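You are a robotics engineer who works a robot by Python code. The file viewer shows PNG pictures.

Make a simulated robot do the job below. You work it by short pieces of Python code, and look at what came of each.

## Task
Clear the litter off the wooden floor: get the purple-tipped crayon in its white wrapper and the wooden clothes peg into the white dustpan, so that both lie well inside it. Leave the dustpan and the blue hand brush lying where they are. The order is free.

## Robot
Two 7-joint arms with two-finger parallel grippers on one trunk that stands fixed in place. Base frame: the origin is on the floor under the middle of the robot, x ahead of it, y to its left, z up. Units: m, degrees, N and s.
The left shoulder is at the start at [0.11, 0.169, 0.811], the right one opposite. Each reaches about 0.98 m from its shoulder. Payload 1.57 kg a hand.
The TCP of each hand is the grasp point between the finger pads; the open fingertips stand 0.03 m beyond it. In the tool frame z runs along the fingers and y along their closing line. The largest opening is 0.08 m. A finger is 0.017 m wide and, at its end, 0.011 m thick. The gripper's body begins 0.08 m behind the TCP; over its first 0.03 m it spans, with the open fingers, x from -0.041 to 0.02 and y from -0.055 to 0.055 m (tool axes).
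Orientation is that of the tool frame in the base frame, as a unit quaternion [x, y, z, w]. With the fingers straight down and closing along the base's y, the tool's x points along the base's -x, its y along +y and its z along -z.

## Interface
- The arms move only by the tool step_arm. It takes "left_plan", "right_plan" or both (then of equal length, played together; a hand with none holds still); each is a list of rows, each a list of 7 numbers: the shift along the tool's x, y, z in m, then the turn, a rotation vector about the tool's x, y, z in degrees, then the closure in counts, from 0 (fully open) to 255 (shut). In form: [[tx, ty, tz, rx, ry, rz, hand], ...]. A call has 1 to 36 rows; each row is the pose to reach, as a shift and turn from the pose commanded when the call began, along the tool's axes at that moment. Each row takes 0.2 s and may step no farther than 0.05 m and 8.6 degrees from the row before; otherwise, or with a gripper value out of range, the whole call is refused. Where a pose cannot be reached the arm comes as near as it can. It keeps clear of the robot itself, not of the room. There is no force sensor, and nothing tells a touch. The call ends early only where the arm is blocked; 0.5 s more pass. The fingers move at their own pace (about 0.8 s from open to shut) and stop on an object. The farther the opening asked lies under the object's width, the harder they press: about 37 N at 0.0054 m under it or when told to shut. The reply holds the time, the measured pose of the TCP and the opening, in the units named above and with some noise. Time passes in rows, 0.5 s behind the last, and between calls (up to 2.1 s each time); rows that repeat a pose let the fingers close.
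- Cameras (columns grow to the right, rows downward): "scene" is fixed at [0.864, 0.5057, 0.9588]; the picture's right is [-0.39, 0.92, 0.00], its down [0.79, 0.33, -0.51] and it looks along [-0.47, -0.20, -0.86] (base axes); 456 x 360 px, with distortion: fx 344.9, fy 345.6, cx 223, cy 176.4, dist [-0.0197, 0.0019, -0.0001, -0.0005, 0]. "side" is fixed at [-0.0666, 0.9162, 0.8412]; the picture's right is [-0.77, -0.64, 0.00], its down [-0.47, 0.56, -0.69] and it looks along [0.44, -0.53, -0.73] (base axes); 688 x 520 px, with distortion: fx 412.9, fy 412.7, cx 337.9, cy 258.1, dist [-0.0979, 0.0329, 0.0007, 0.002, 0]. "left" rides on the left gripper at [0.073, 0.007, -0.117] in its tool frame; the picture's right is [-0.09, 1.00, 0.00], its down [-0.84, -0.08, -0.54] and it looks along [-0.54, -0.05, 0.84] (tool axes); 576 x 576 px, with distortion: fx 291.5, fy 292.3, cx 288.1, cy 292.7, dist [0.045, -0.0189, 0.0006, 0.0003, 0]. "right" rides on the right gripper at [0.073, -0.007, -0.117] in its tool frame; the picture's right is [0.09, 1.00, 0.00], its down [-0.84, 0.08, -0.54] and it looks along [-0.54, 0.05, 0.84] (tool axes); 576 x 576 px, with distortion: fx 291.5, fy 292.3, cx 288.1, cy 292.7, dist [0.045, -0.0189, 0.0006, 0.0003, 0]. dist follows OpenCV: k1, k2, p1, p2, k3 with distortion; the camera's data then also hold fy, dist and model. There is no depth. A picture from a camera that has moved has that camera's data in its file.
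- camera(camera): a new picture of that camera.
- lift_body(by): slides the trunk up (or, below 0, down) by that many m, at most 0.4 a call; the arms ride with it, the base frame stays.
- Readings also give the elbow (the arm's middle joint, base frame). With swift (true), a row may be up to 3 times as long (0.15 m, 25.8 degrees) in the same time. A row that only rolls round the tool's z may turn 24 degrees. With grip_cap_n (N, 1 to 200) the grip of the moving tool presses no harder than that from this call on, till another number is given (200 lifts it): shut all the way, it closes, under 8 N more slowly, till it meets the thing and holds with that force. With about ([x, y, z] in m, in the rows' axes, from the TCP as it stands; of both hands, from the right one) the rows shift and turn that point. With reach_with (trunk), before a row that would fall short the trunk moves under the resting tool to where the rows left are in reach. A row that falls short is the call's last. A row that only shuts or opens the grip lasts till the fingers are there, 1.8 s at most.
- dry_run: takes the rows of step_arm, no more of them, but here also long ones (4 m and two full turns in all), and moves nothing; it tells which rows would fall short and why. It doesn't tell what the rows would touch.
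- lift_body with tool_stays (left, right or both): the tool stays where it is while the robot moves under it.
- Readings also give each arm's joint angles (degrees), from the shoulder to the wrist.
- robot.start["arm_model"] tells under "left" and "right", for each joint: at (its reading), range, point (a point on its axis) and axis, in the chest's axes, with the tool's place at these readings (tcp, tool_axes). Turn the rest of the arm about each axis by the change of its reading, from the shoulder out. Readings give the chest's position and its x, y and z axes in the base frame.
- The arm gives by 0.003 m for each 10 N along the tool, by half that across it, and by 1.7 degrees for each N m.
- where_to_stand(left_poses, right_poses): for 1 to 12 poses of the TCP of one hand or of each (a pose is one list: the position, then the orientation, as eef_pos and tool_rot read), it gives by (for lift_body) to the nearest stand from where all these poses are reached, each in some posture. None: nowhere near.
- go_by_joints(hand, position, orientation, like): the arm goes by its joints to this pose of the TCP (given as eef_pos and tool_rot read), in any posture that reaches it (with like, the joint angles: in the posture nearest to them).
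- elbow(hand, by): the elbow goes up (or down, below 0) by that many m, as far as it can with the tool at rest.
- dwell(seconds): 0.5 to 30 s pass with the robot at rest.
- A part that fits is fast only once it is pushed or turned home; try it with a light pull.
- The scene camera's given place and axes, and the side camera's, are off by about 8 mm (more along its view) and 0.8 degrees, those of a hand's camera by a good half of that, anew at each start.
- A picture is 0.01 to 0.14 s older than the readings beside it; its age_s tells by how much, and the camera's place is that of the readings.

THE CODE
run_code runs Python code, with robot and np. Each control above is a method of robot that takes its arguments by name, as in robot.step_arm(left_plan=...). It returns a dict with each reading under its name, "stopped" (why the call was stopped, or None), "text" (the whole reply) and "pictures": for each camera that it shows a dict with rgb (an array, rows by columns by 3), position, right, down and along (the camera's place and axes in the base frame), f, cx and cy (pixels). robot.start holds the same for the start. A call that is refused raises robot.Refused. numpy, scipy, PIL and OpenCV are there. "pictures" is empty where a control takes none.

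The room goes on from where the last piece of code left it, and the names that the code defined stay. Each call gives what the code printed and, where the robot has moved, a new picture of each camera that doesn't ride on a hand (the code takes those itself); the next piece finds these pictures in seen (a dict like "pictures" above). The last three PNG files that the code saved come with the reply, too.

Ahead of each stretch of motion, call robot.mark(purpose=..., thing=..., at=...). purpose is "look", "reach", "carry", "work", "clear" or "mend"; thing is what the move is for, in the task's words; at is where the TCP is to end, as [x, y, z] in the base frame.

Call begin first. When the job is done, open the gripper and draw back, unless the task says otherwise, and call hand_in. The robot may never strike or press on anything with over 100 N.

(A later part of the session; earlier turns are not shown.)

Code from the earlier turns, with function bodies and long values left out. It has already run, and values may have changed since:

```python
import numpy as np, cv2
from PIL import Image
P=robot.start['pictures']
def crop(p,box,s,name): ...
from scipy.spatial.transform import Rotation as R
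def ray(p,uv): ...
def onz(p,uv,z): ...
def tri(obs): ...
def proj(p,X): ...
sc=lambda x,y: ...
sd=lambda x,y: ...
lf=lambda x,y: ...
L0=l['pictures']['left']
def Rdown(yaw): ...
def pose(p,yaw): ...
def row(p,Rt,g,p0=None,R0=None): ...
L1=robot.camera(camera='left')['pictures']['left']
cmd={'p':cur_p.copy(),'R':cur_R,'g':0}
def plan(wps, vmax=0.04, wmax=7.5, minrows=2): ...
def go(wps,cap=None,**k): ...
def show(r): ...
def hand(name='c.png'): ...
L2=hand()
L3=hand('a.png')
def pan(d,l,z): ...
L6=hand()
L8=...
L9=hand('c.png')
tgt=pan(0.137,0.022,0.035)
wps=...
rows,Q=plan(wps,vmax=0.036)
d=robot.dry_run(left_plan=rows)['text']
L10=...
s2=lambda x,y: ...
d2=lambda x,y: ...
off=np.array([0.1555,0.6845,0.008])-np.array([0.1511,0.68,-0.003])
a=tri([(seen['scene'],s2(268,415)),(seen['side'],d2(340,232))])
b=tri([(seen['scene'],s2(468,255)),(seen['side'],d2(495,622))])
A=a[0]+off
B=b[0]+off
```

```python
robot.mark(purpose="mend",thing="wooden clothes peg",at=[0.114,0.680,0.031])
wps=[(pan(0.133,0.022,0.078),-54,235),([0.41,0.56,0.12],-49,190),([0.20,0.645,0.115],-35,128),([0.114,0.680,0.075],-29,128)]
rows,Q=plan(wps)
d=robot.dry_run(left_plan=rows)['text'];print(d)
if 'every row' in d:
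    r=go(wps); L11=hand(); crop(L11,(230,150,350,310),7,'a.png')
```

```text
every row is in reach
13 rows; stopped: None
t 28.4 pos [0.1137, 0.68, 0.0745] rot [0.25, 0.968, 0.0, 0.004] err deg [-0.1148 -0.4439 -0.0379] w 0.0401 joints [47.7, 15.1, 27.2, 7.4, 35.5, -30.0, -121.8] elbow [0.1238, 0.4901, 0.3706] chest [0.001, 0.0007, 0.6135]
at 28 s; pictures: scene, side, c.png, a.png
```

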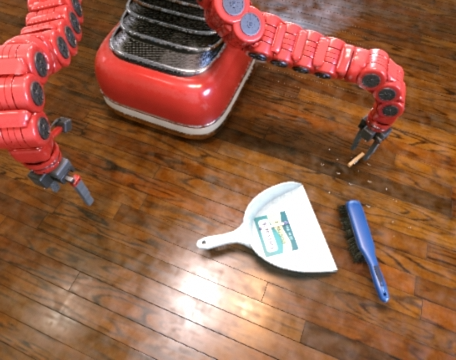

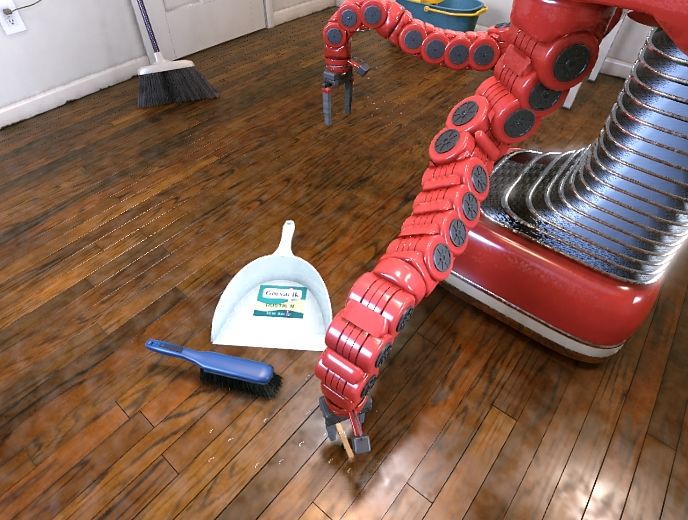

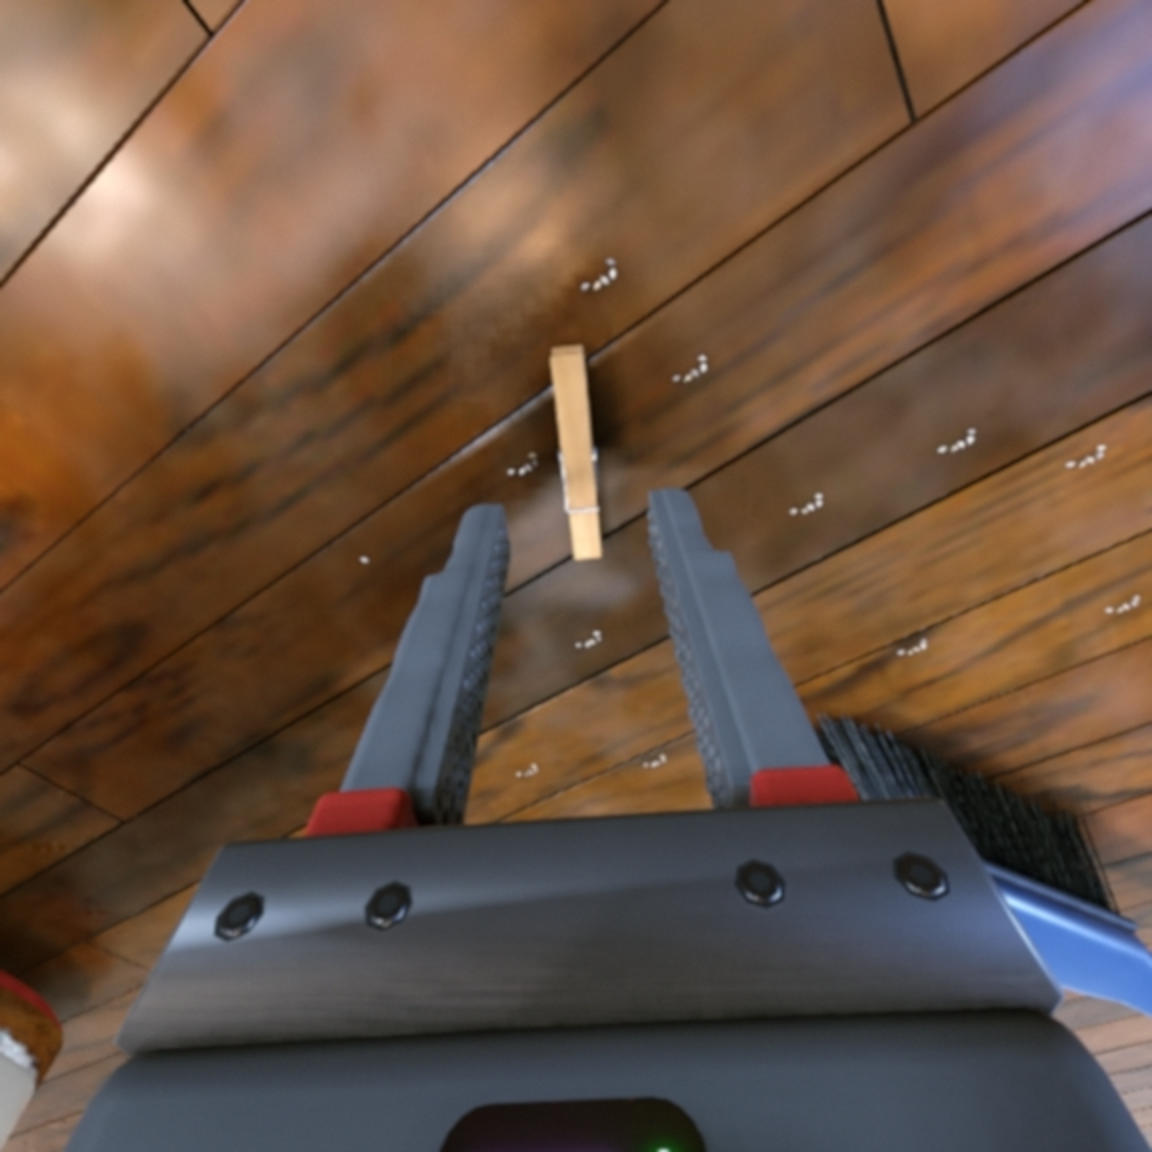

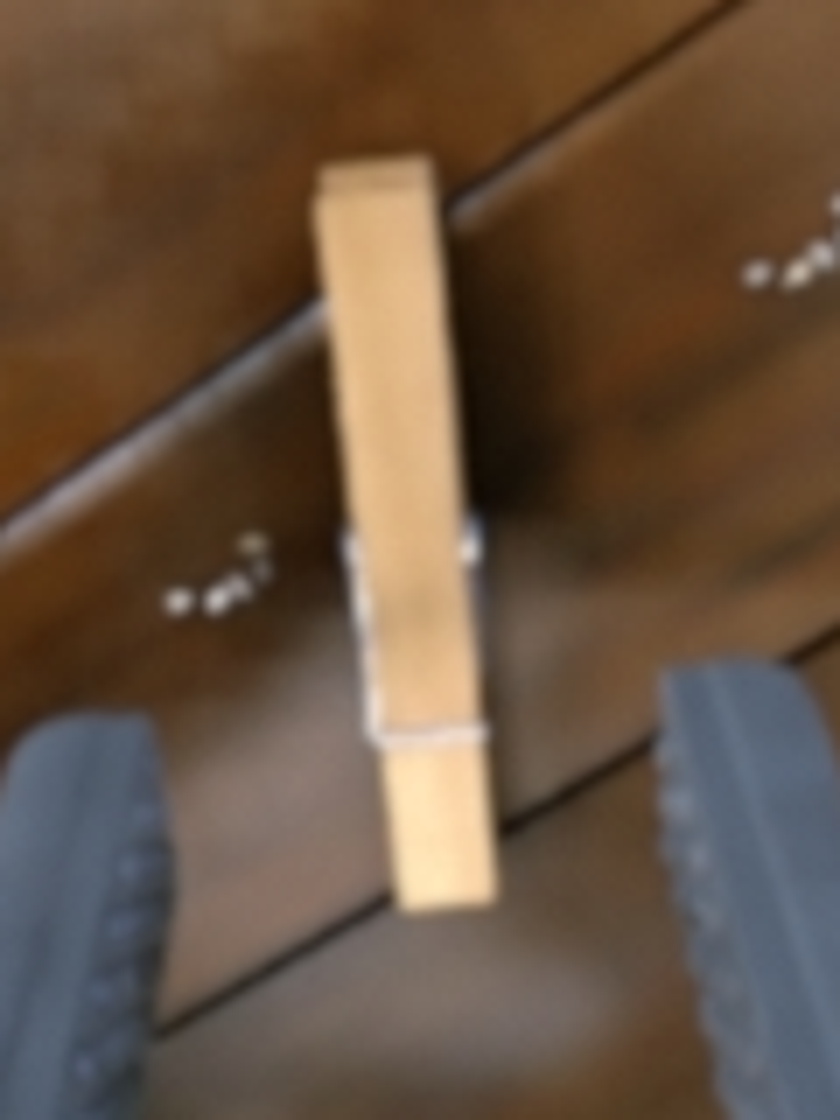

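```python
from scipy.optimize import least_squares
ims=[L0,L1,L2,L3,L8,L9,L11,L6,L10]
def mask(p):
    m=np.full((576,576),255,np.uint8); m[395:]=0
    cv2.fillPoly(m,[np.array([[190,240],[390,230],[520,400],[80,420]])],0); return m
sift=cv2.SIFT_create(contrastThreshold=0.01)
fe=[sift.detectAndCompute(cv2.cvtColor(p['rgb'],cv2.COLOR_RGB2GRAY),mask(p)) for p in ims]
def nrm(p,uv):
    K=np.array([[p['f'],0,p['cx']],[0,p['fy'],p['cy']],[0,0,1]])
    n=cv2.undistortPoints(np.array(uv,float)[:,None],K,np.array(p['dist']))[:,0]; return np.c_[n,np.ones(len(n))]
def hit(p,n,x):
    M=np.array([p['right'],p['down'],p['along']]).T
    o=p['position']+M@x[:3]; d=(M@R.from_rotvec(x[3:6]).as_matrix()@n.T).T
    return (o+d*((x[6]-o[2])/d[:,2])[:,None])[:,:2]
pairs=[]
for i in range(7):
  for j in range(i+1,7):
    ms=cv2.BFMatcher().knnMatch(fe[i][1],fe[j][1],k=3)
    ms=[m for mm in ms for m in mm if m.distance<220]
    if not ms: continue
    a=nrm(ims[i],[fe[i][0][m.queryIdx].pt for m in ms]);b=nrm(ims[j],[fe[j][0][m.trainIdx].pt for m in ms])
    x0=np.r_[np.zeros(6),-0.002]
    ha=hit(ims[i],a,x0);ok=(np.linalg.norm(ha-hit(ims[j],b,x0),axis=1)<0.005)&(ha[:,0]<0.26)
    if ok.sum()>3: pairs.append((i,j,a[ok],b[ok])); print(i,j,ok.sum())
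tips=np.array([[0.0085,-0.04,0.03],[0.0085,0.04,0.03],[0.0085,-0.02,0.03],[0.0085,0.02,0.03]])
Mt=np.array([(Rm2:=R.from_quat([0.035,0.999,-0.001,0.0])).inv().apply(L2[k]) for k in('right','down','along')]).T
ct=Rm2.inv().apply(L2['position']-np.array([0.1983,0.5449,0.0993])); print(ct)
tn=nrm(L2,[lf(431,511),lf(724,485),lf(502,505),lf(650,492)])
def res(x):
    out=[]
    for k,(i,j,a,b) in enumerate(pairs):
        xi=x[:7].copy()
        e=hit({**ims[i],'position':ims[i]['position']+x[7+3*i:10+3*i]},a,xi)-hit({**ims[j],'position':ims[j]['position']+x[7+3*j:10+3*j]},b,xi)
        out.append(e.ravel()/0.001)
    c=((tips-ct)@Mt-x[:3])@R.from_rotvec(x[3:6]).as_matrix()
    out.append((c[:,:2]/c[:,2:]-tn[:,:2]).ravel()*291/1.0)
    out+= [x[:3]/0.003,x[3:6]/0.006,x[7:]/0.0006]
    return np.concatenate(out)
s=least_squares(res,np.zeros(7+21),loss='soft_l1',x_scale=0.001); print(s.x[:7], np.sqrt(np.diag(np.linalg.inv(s.jac.T@s.jac)))[:7])
for uv in [(567,352),(588,559),(578,457)]: print(onz(L11,lf(*uv),0.009),onz(L11,lf(*uv),0.004))
```

```text
0 1 25
0 2 5
0 3 4
2 3 46
2 4 6
2 5 5
2 6 4
4 5 133
4 6 84
5 6 85
[ 0.074   0.0063 -0.1163]
[-0.0012 -0.0002 -0.0003  0.0002  0.0086  0.0004 -0.0027] [0.0005 0.0005 0.0012 0.002  0.0026 0.002  0.0012]
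[0.0817 0.699  0.009 ] [0.0825 0.6983 0.004 ]
[0.1436 0.6651 0.009 ] [0.1461 0.6635 0.004 ]
[0.1099 0.6837 0.009 ] [0.1115 0.6826 0.004 ]
at 28 s; pictures: none, as the robot has not moved
```

```python
r=go([([0.1135,0.6812,0.0303],-28.7,128)],vmax=0.018)
if r['stopped'] is None and abs(r['left_eef_pos'][2]-0.0303)<0.002:
    r=robot.step_arm(left_plan=[[0,0,0,0,0,0,255]],grip_cap_n=20); cmd['g']=255
    show(r)
    L12=hand('a.png')
    if r['left_gripper_width']>0.005:
        robot.mark(purpose="carry",thing="wooden clothes peg",at=tgt)
        r=go([([0.116,0.680,0.06],-29,255),([0.135,0.672,0.09],-30.5,255)],vmax=0.022)
        L13=hand('c.png')
```

```text
3 rows; stopped: None
t 29.6 pos [0.1136, 0.6818, 0.0311] rot [0.247, 0.969, 0.0, 0.002] err deg [-0.0568 -0.222  -0.0994] w 0.0401 joints [54.2, 17.4, 21.5, 3.9, 25.7, -25.8, -125.2] elbow [0.1347, 0.5034, 0.3594] chest [0.0011, 0.0007, 0.6135]
t 32.1 pos [0.1139, 0.6822, 0.0315] rot [0.247, 0.969, 0.0, 0.002] err deg [-0.0568 -0.222  -0.0994] w 0.0092 joints [54.3, 17.4, 21.5, 3.9, 25.7, -25.8, -125.2] elbow [0.1347, 0.5034, 0.3594] chest [0.001, 0.0006, 0.6136]
4 rows; stopped: None
t 33.4 pos [0.1355, 0.6722, 0.0894] rot [0.261, 0.965, 0.001, 0.002] err deg [-0.1709 -0.191  -0.231 ] w 0.0092 joints [42.2, 13.2, 30.2, 9.0, 42.6, -31.2, -117.4] elbow [0.1234, 0.4809, 0.3748] chest [0.0017, 0.0005, 0.6147]
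at 34 s; pictures: scene, side, a.png, c.png
```

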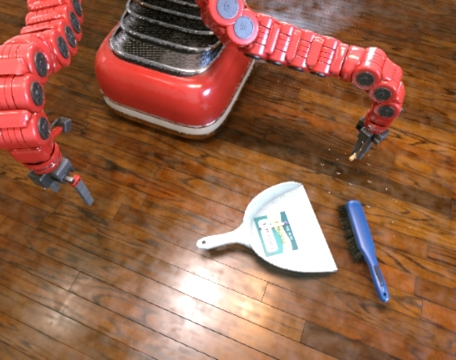

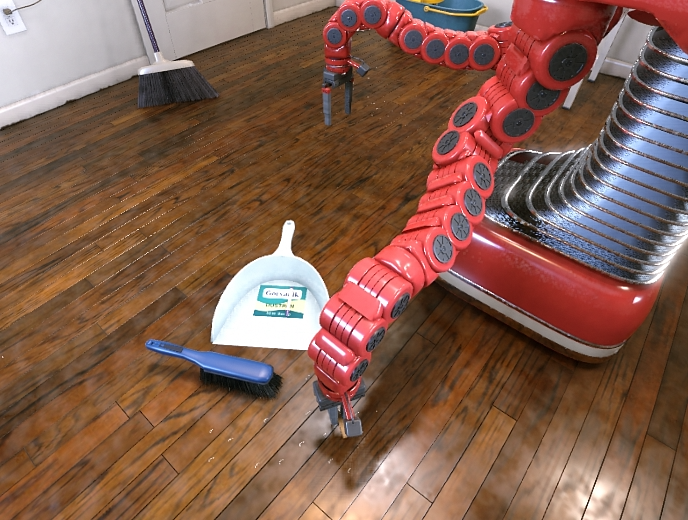

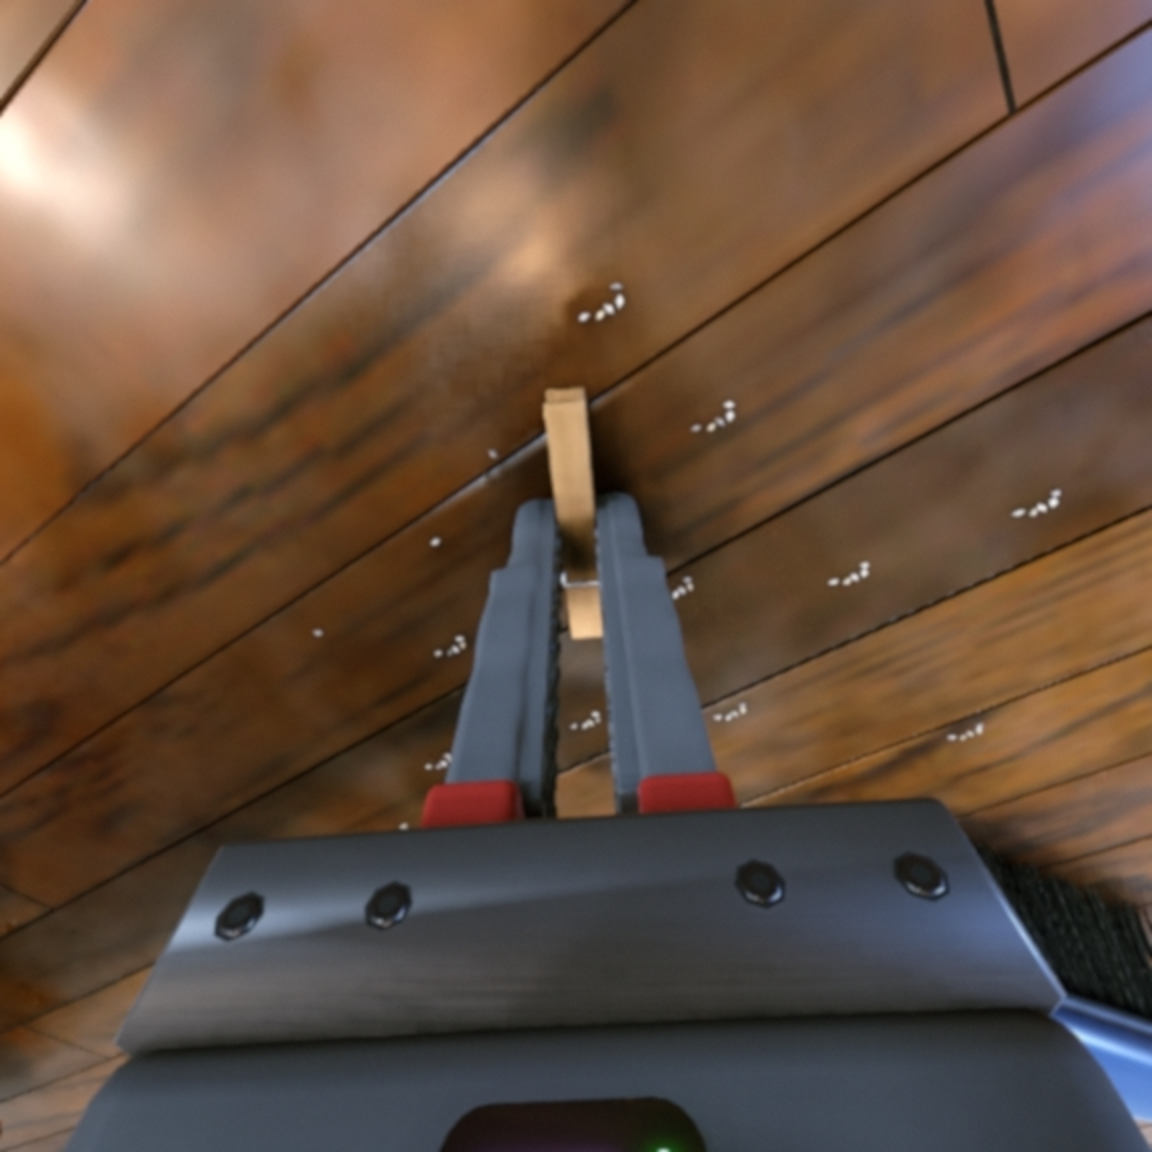

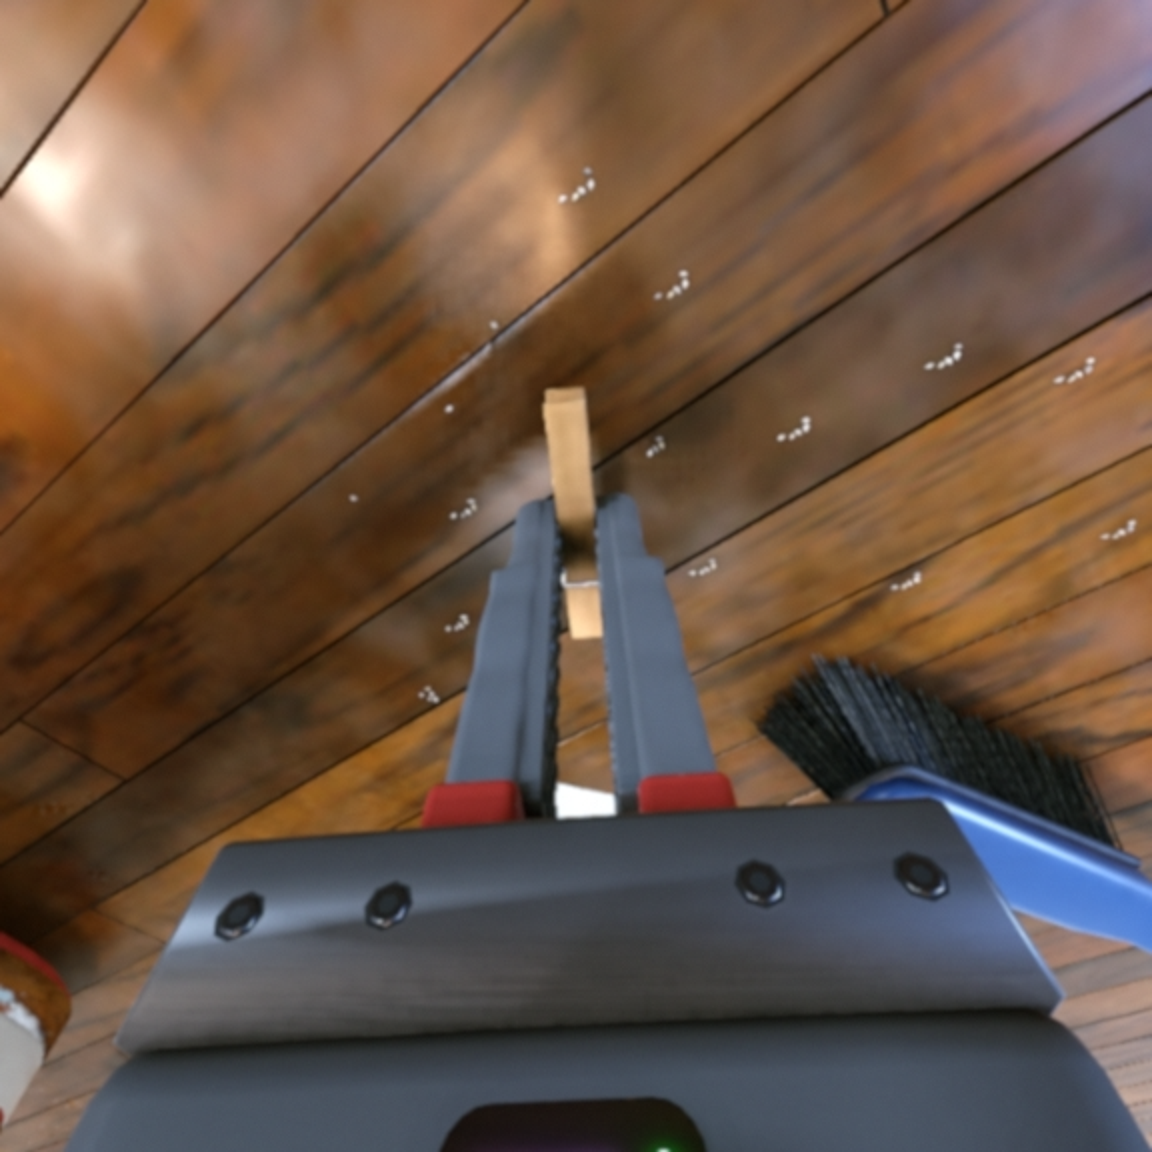

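```python
wps=[([0.21,0.642,0.115],-36,255),([0.40,0.565,0.112],-49,255),(pan(0.133,0.022,0.072),-54,255),(tgt,-54.3,255)]
rows,Q=plan(wps,vmax=0.034)
d=robot.dry_run(left_plan=rows)['text'];print(d)
if 'every row' in d:
    r=go(wps,vmax=0.034); L14=hand('a.png')
    if r['stopped'] is None and r['left_gripper_width']>0.005:
        robot.mark(purpose="clear",thing="wooden clothes peg",at=pan(0.11,0.022,0.19))
        r=robot.step_arm(left_plan=[[0,0,0,0,0,0,155]]); cmd['g']=155; show(r)
        L15=hand()
```

```text
every row is in reach
14 rows; stopped: None
t 37.6 pos [0.4802, 0.5242, 0.0358] rot [0.455, 0.89, 0.002, 0.003] err deg [-0.361  -0.2014 -0.1445] w 0.0092 joints [16.0, 15.0, 18.1, 8.8, 25.0, -28.8, -98.9] elbow [0.3421, 0.392, 0.3407] chest [0.0028, 0.0012, 0.614]
t 38.4 pos [0.4815, 0.5243, 0.0359] rot [0.455, 0.89, 0.001, 0.003] err deg [-0.2589 -0.2537 -0.1445] w 0.0314 joints [16.0, 15.1, 18.1, 8.8, 24.9, -28.8, -98.9] elbow [0.3461, 0.3911, 0.3405] chest [0.0028, 0.0012, 0.614]
at 38 s; pictures: scene, side, a.png, c.png
```

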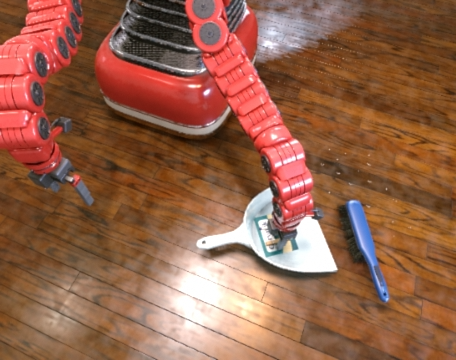

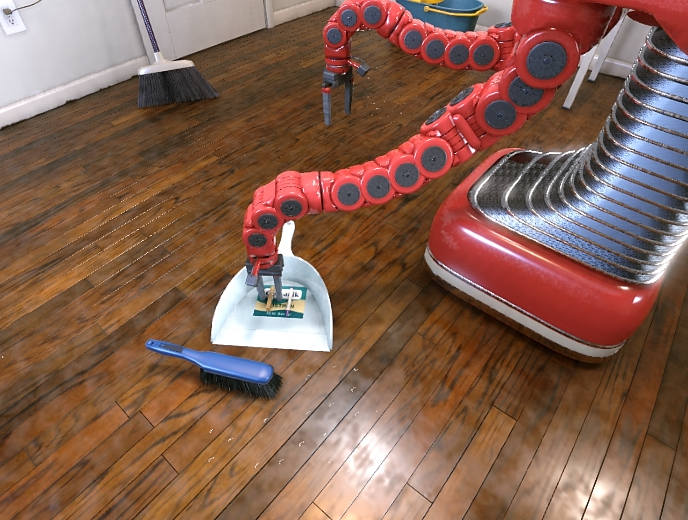

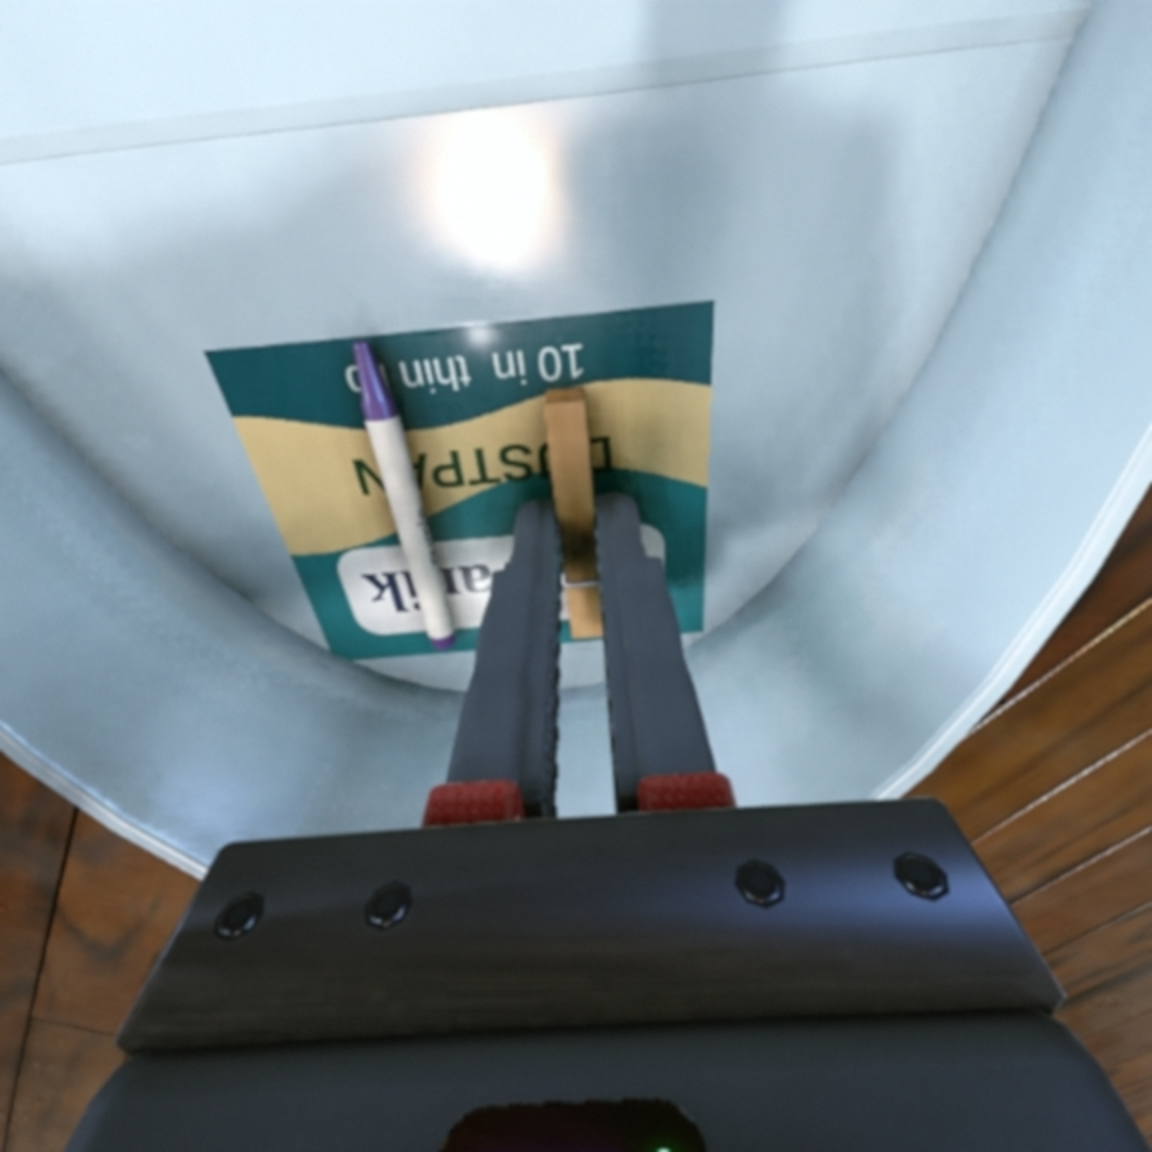

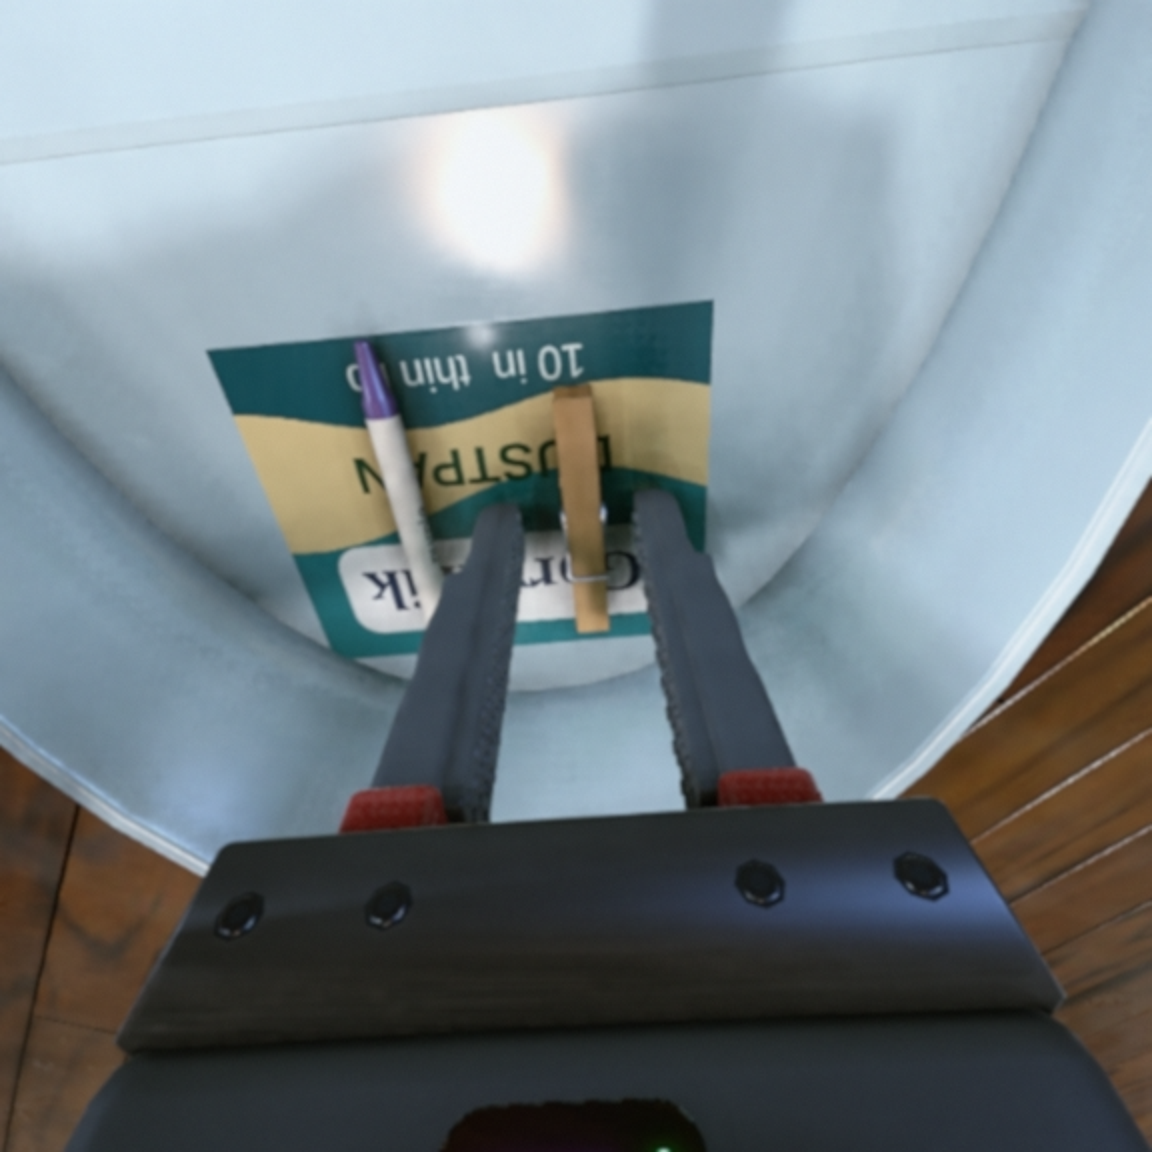

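```python
wps=[(pan(0.135,0.022,0.085),-54.3,150),(pan(0.11,0.022,0.19),-54.3,0)]
d=robot.dry_run(left_plan=plan(wps)[0])['text'];print(d)
if 'every row' in d:
    r=go(wps); L16=hand()
S=robot.camera(camera='side')['pictures']['side'];C=robot.camera(camera='scene')['pictures']['scene']
Image.fromarray(np.hstack([P['side']['rgb'][200:480,130:410],S['rgb'][200:480,130:410]])).resize((1400,700),Image.BICUBIC).save('a.png')
```

```text
every row is in reach
5 rows; stopped: None
t 40.7 pos [0.4654, 0.5458, 0.1922] rot [0.455, 0.89, 0.002, 0.003] err deg [-0.361  -0.2014 -0.1445] w 0.0798 joints [13.3, 14.9, 28.9, 15.5, 42.5, -38.6, -93.7] elbow [0.3138, 0.4259, 0.4186] chest [0.0024, 0.002, 0.616]
at 41 s; pictures: scene, side, c.png, a.png
```

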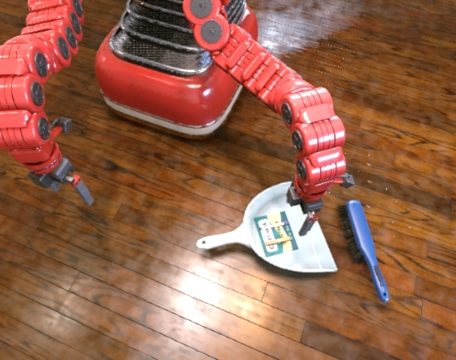

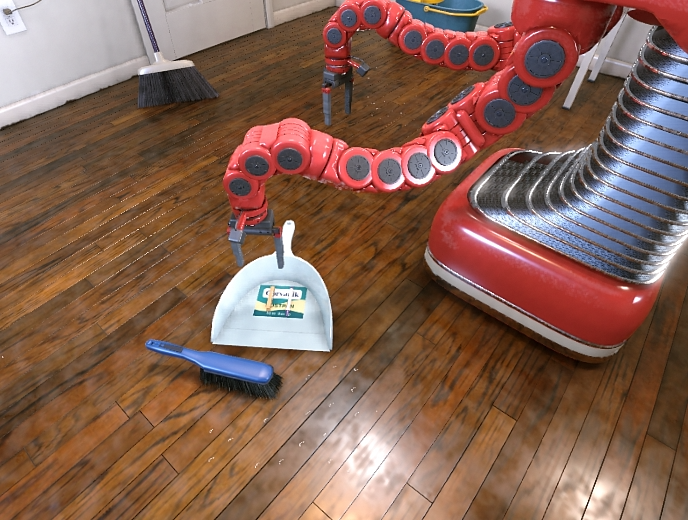

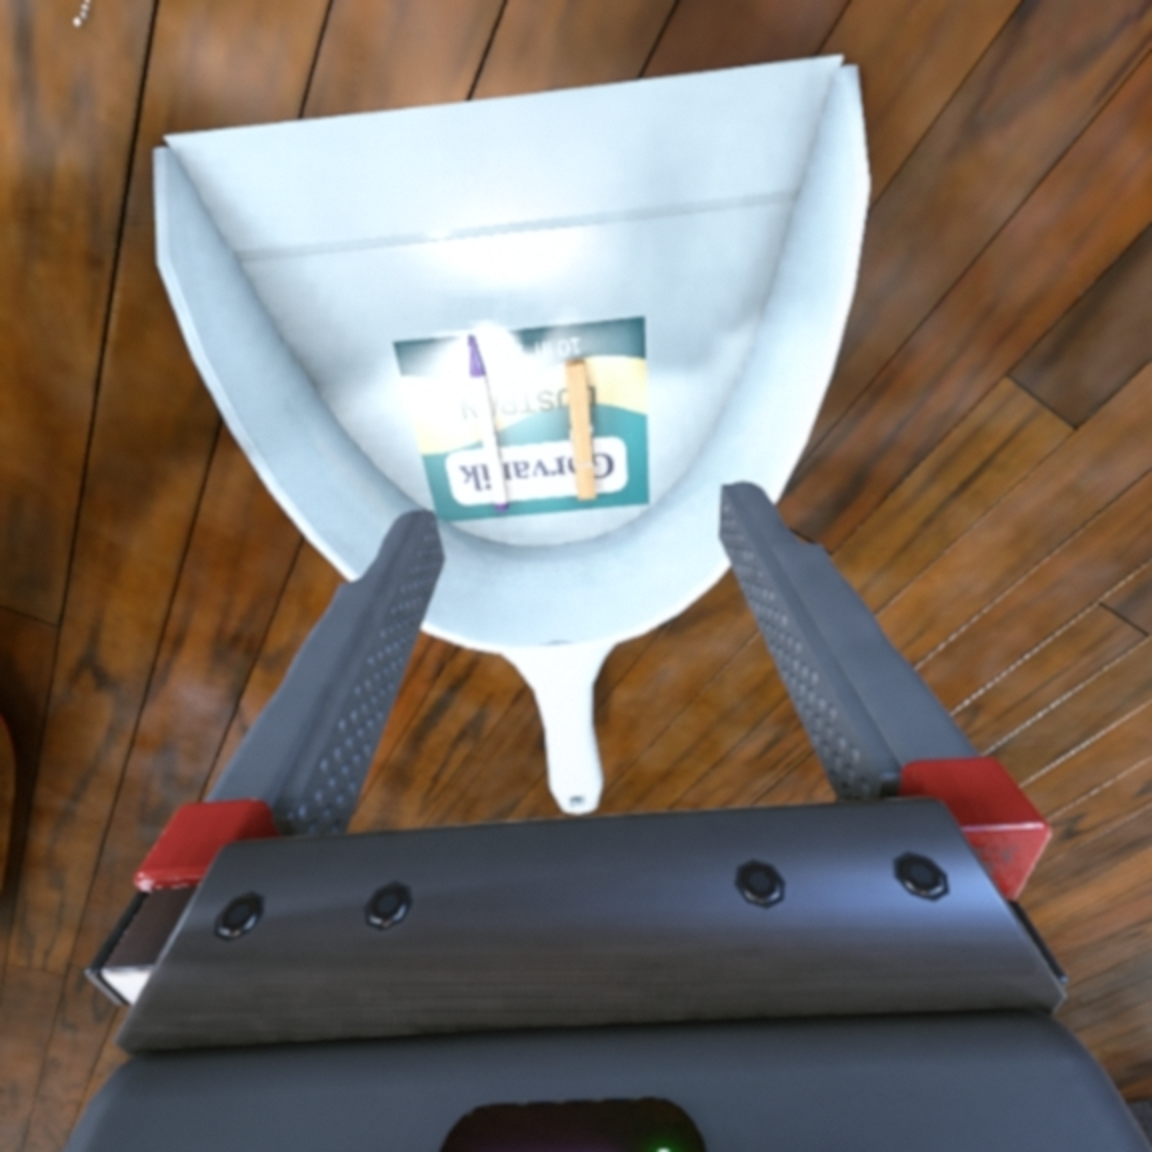

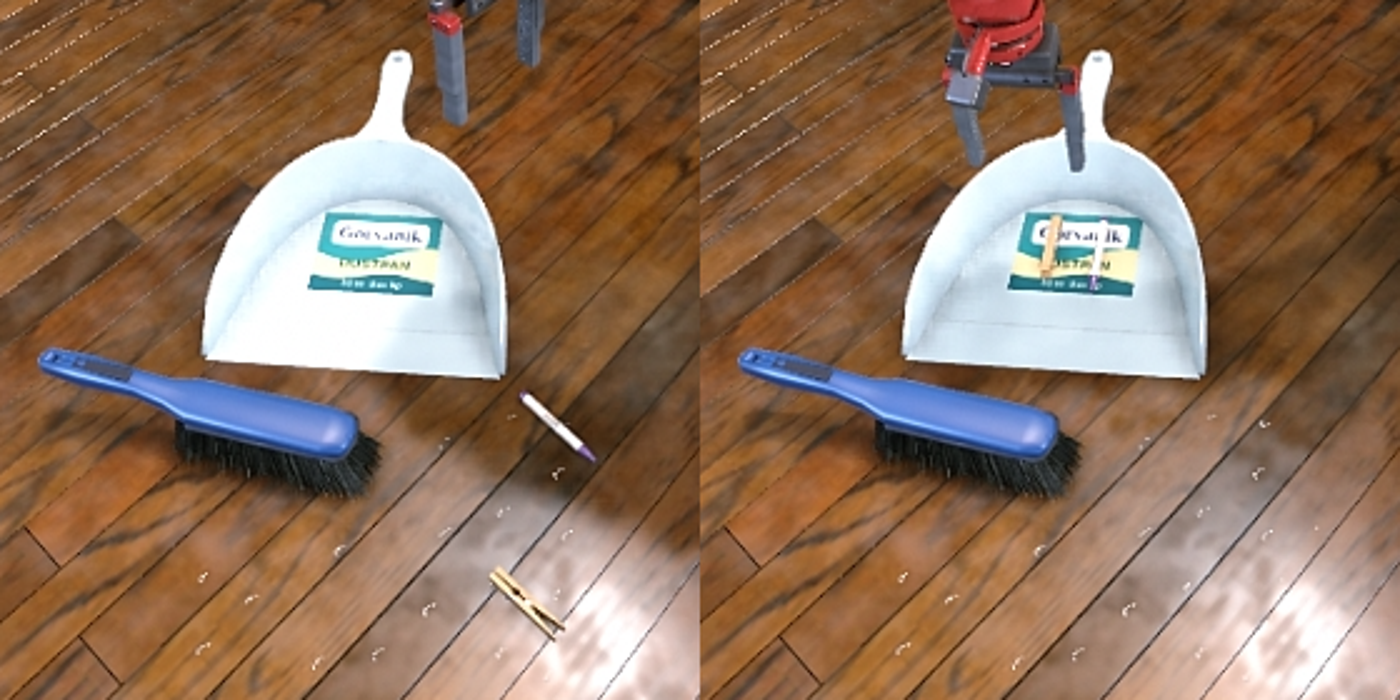

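Request:
hand_in()

```text
Handed in.
```

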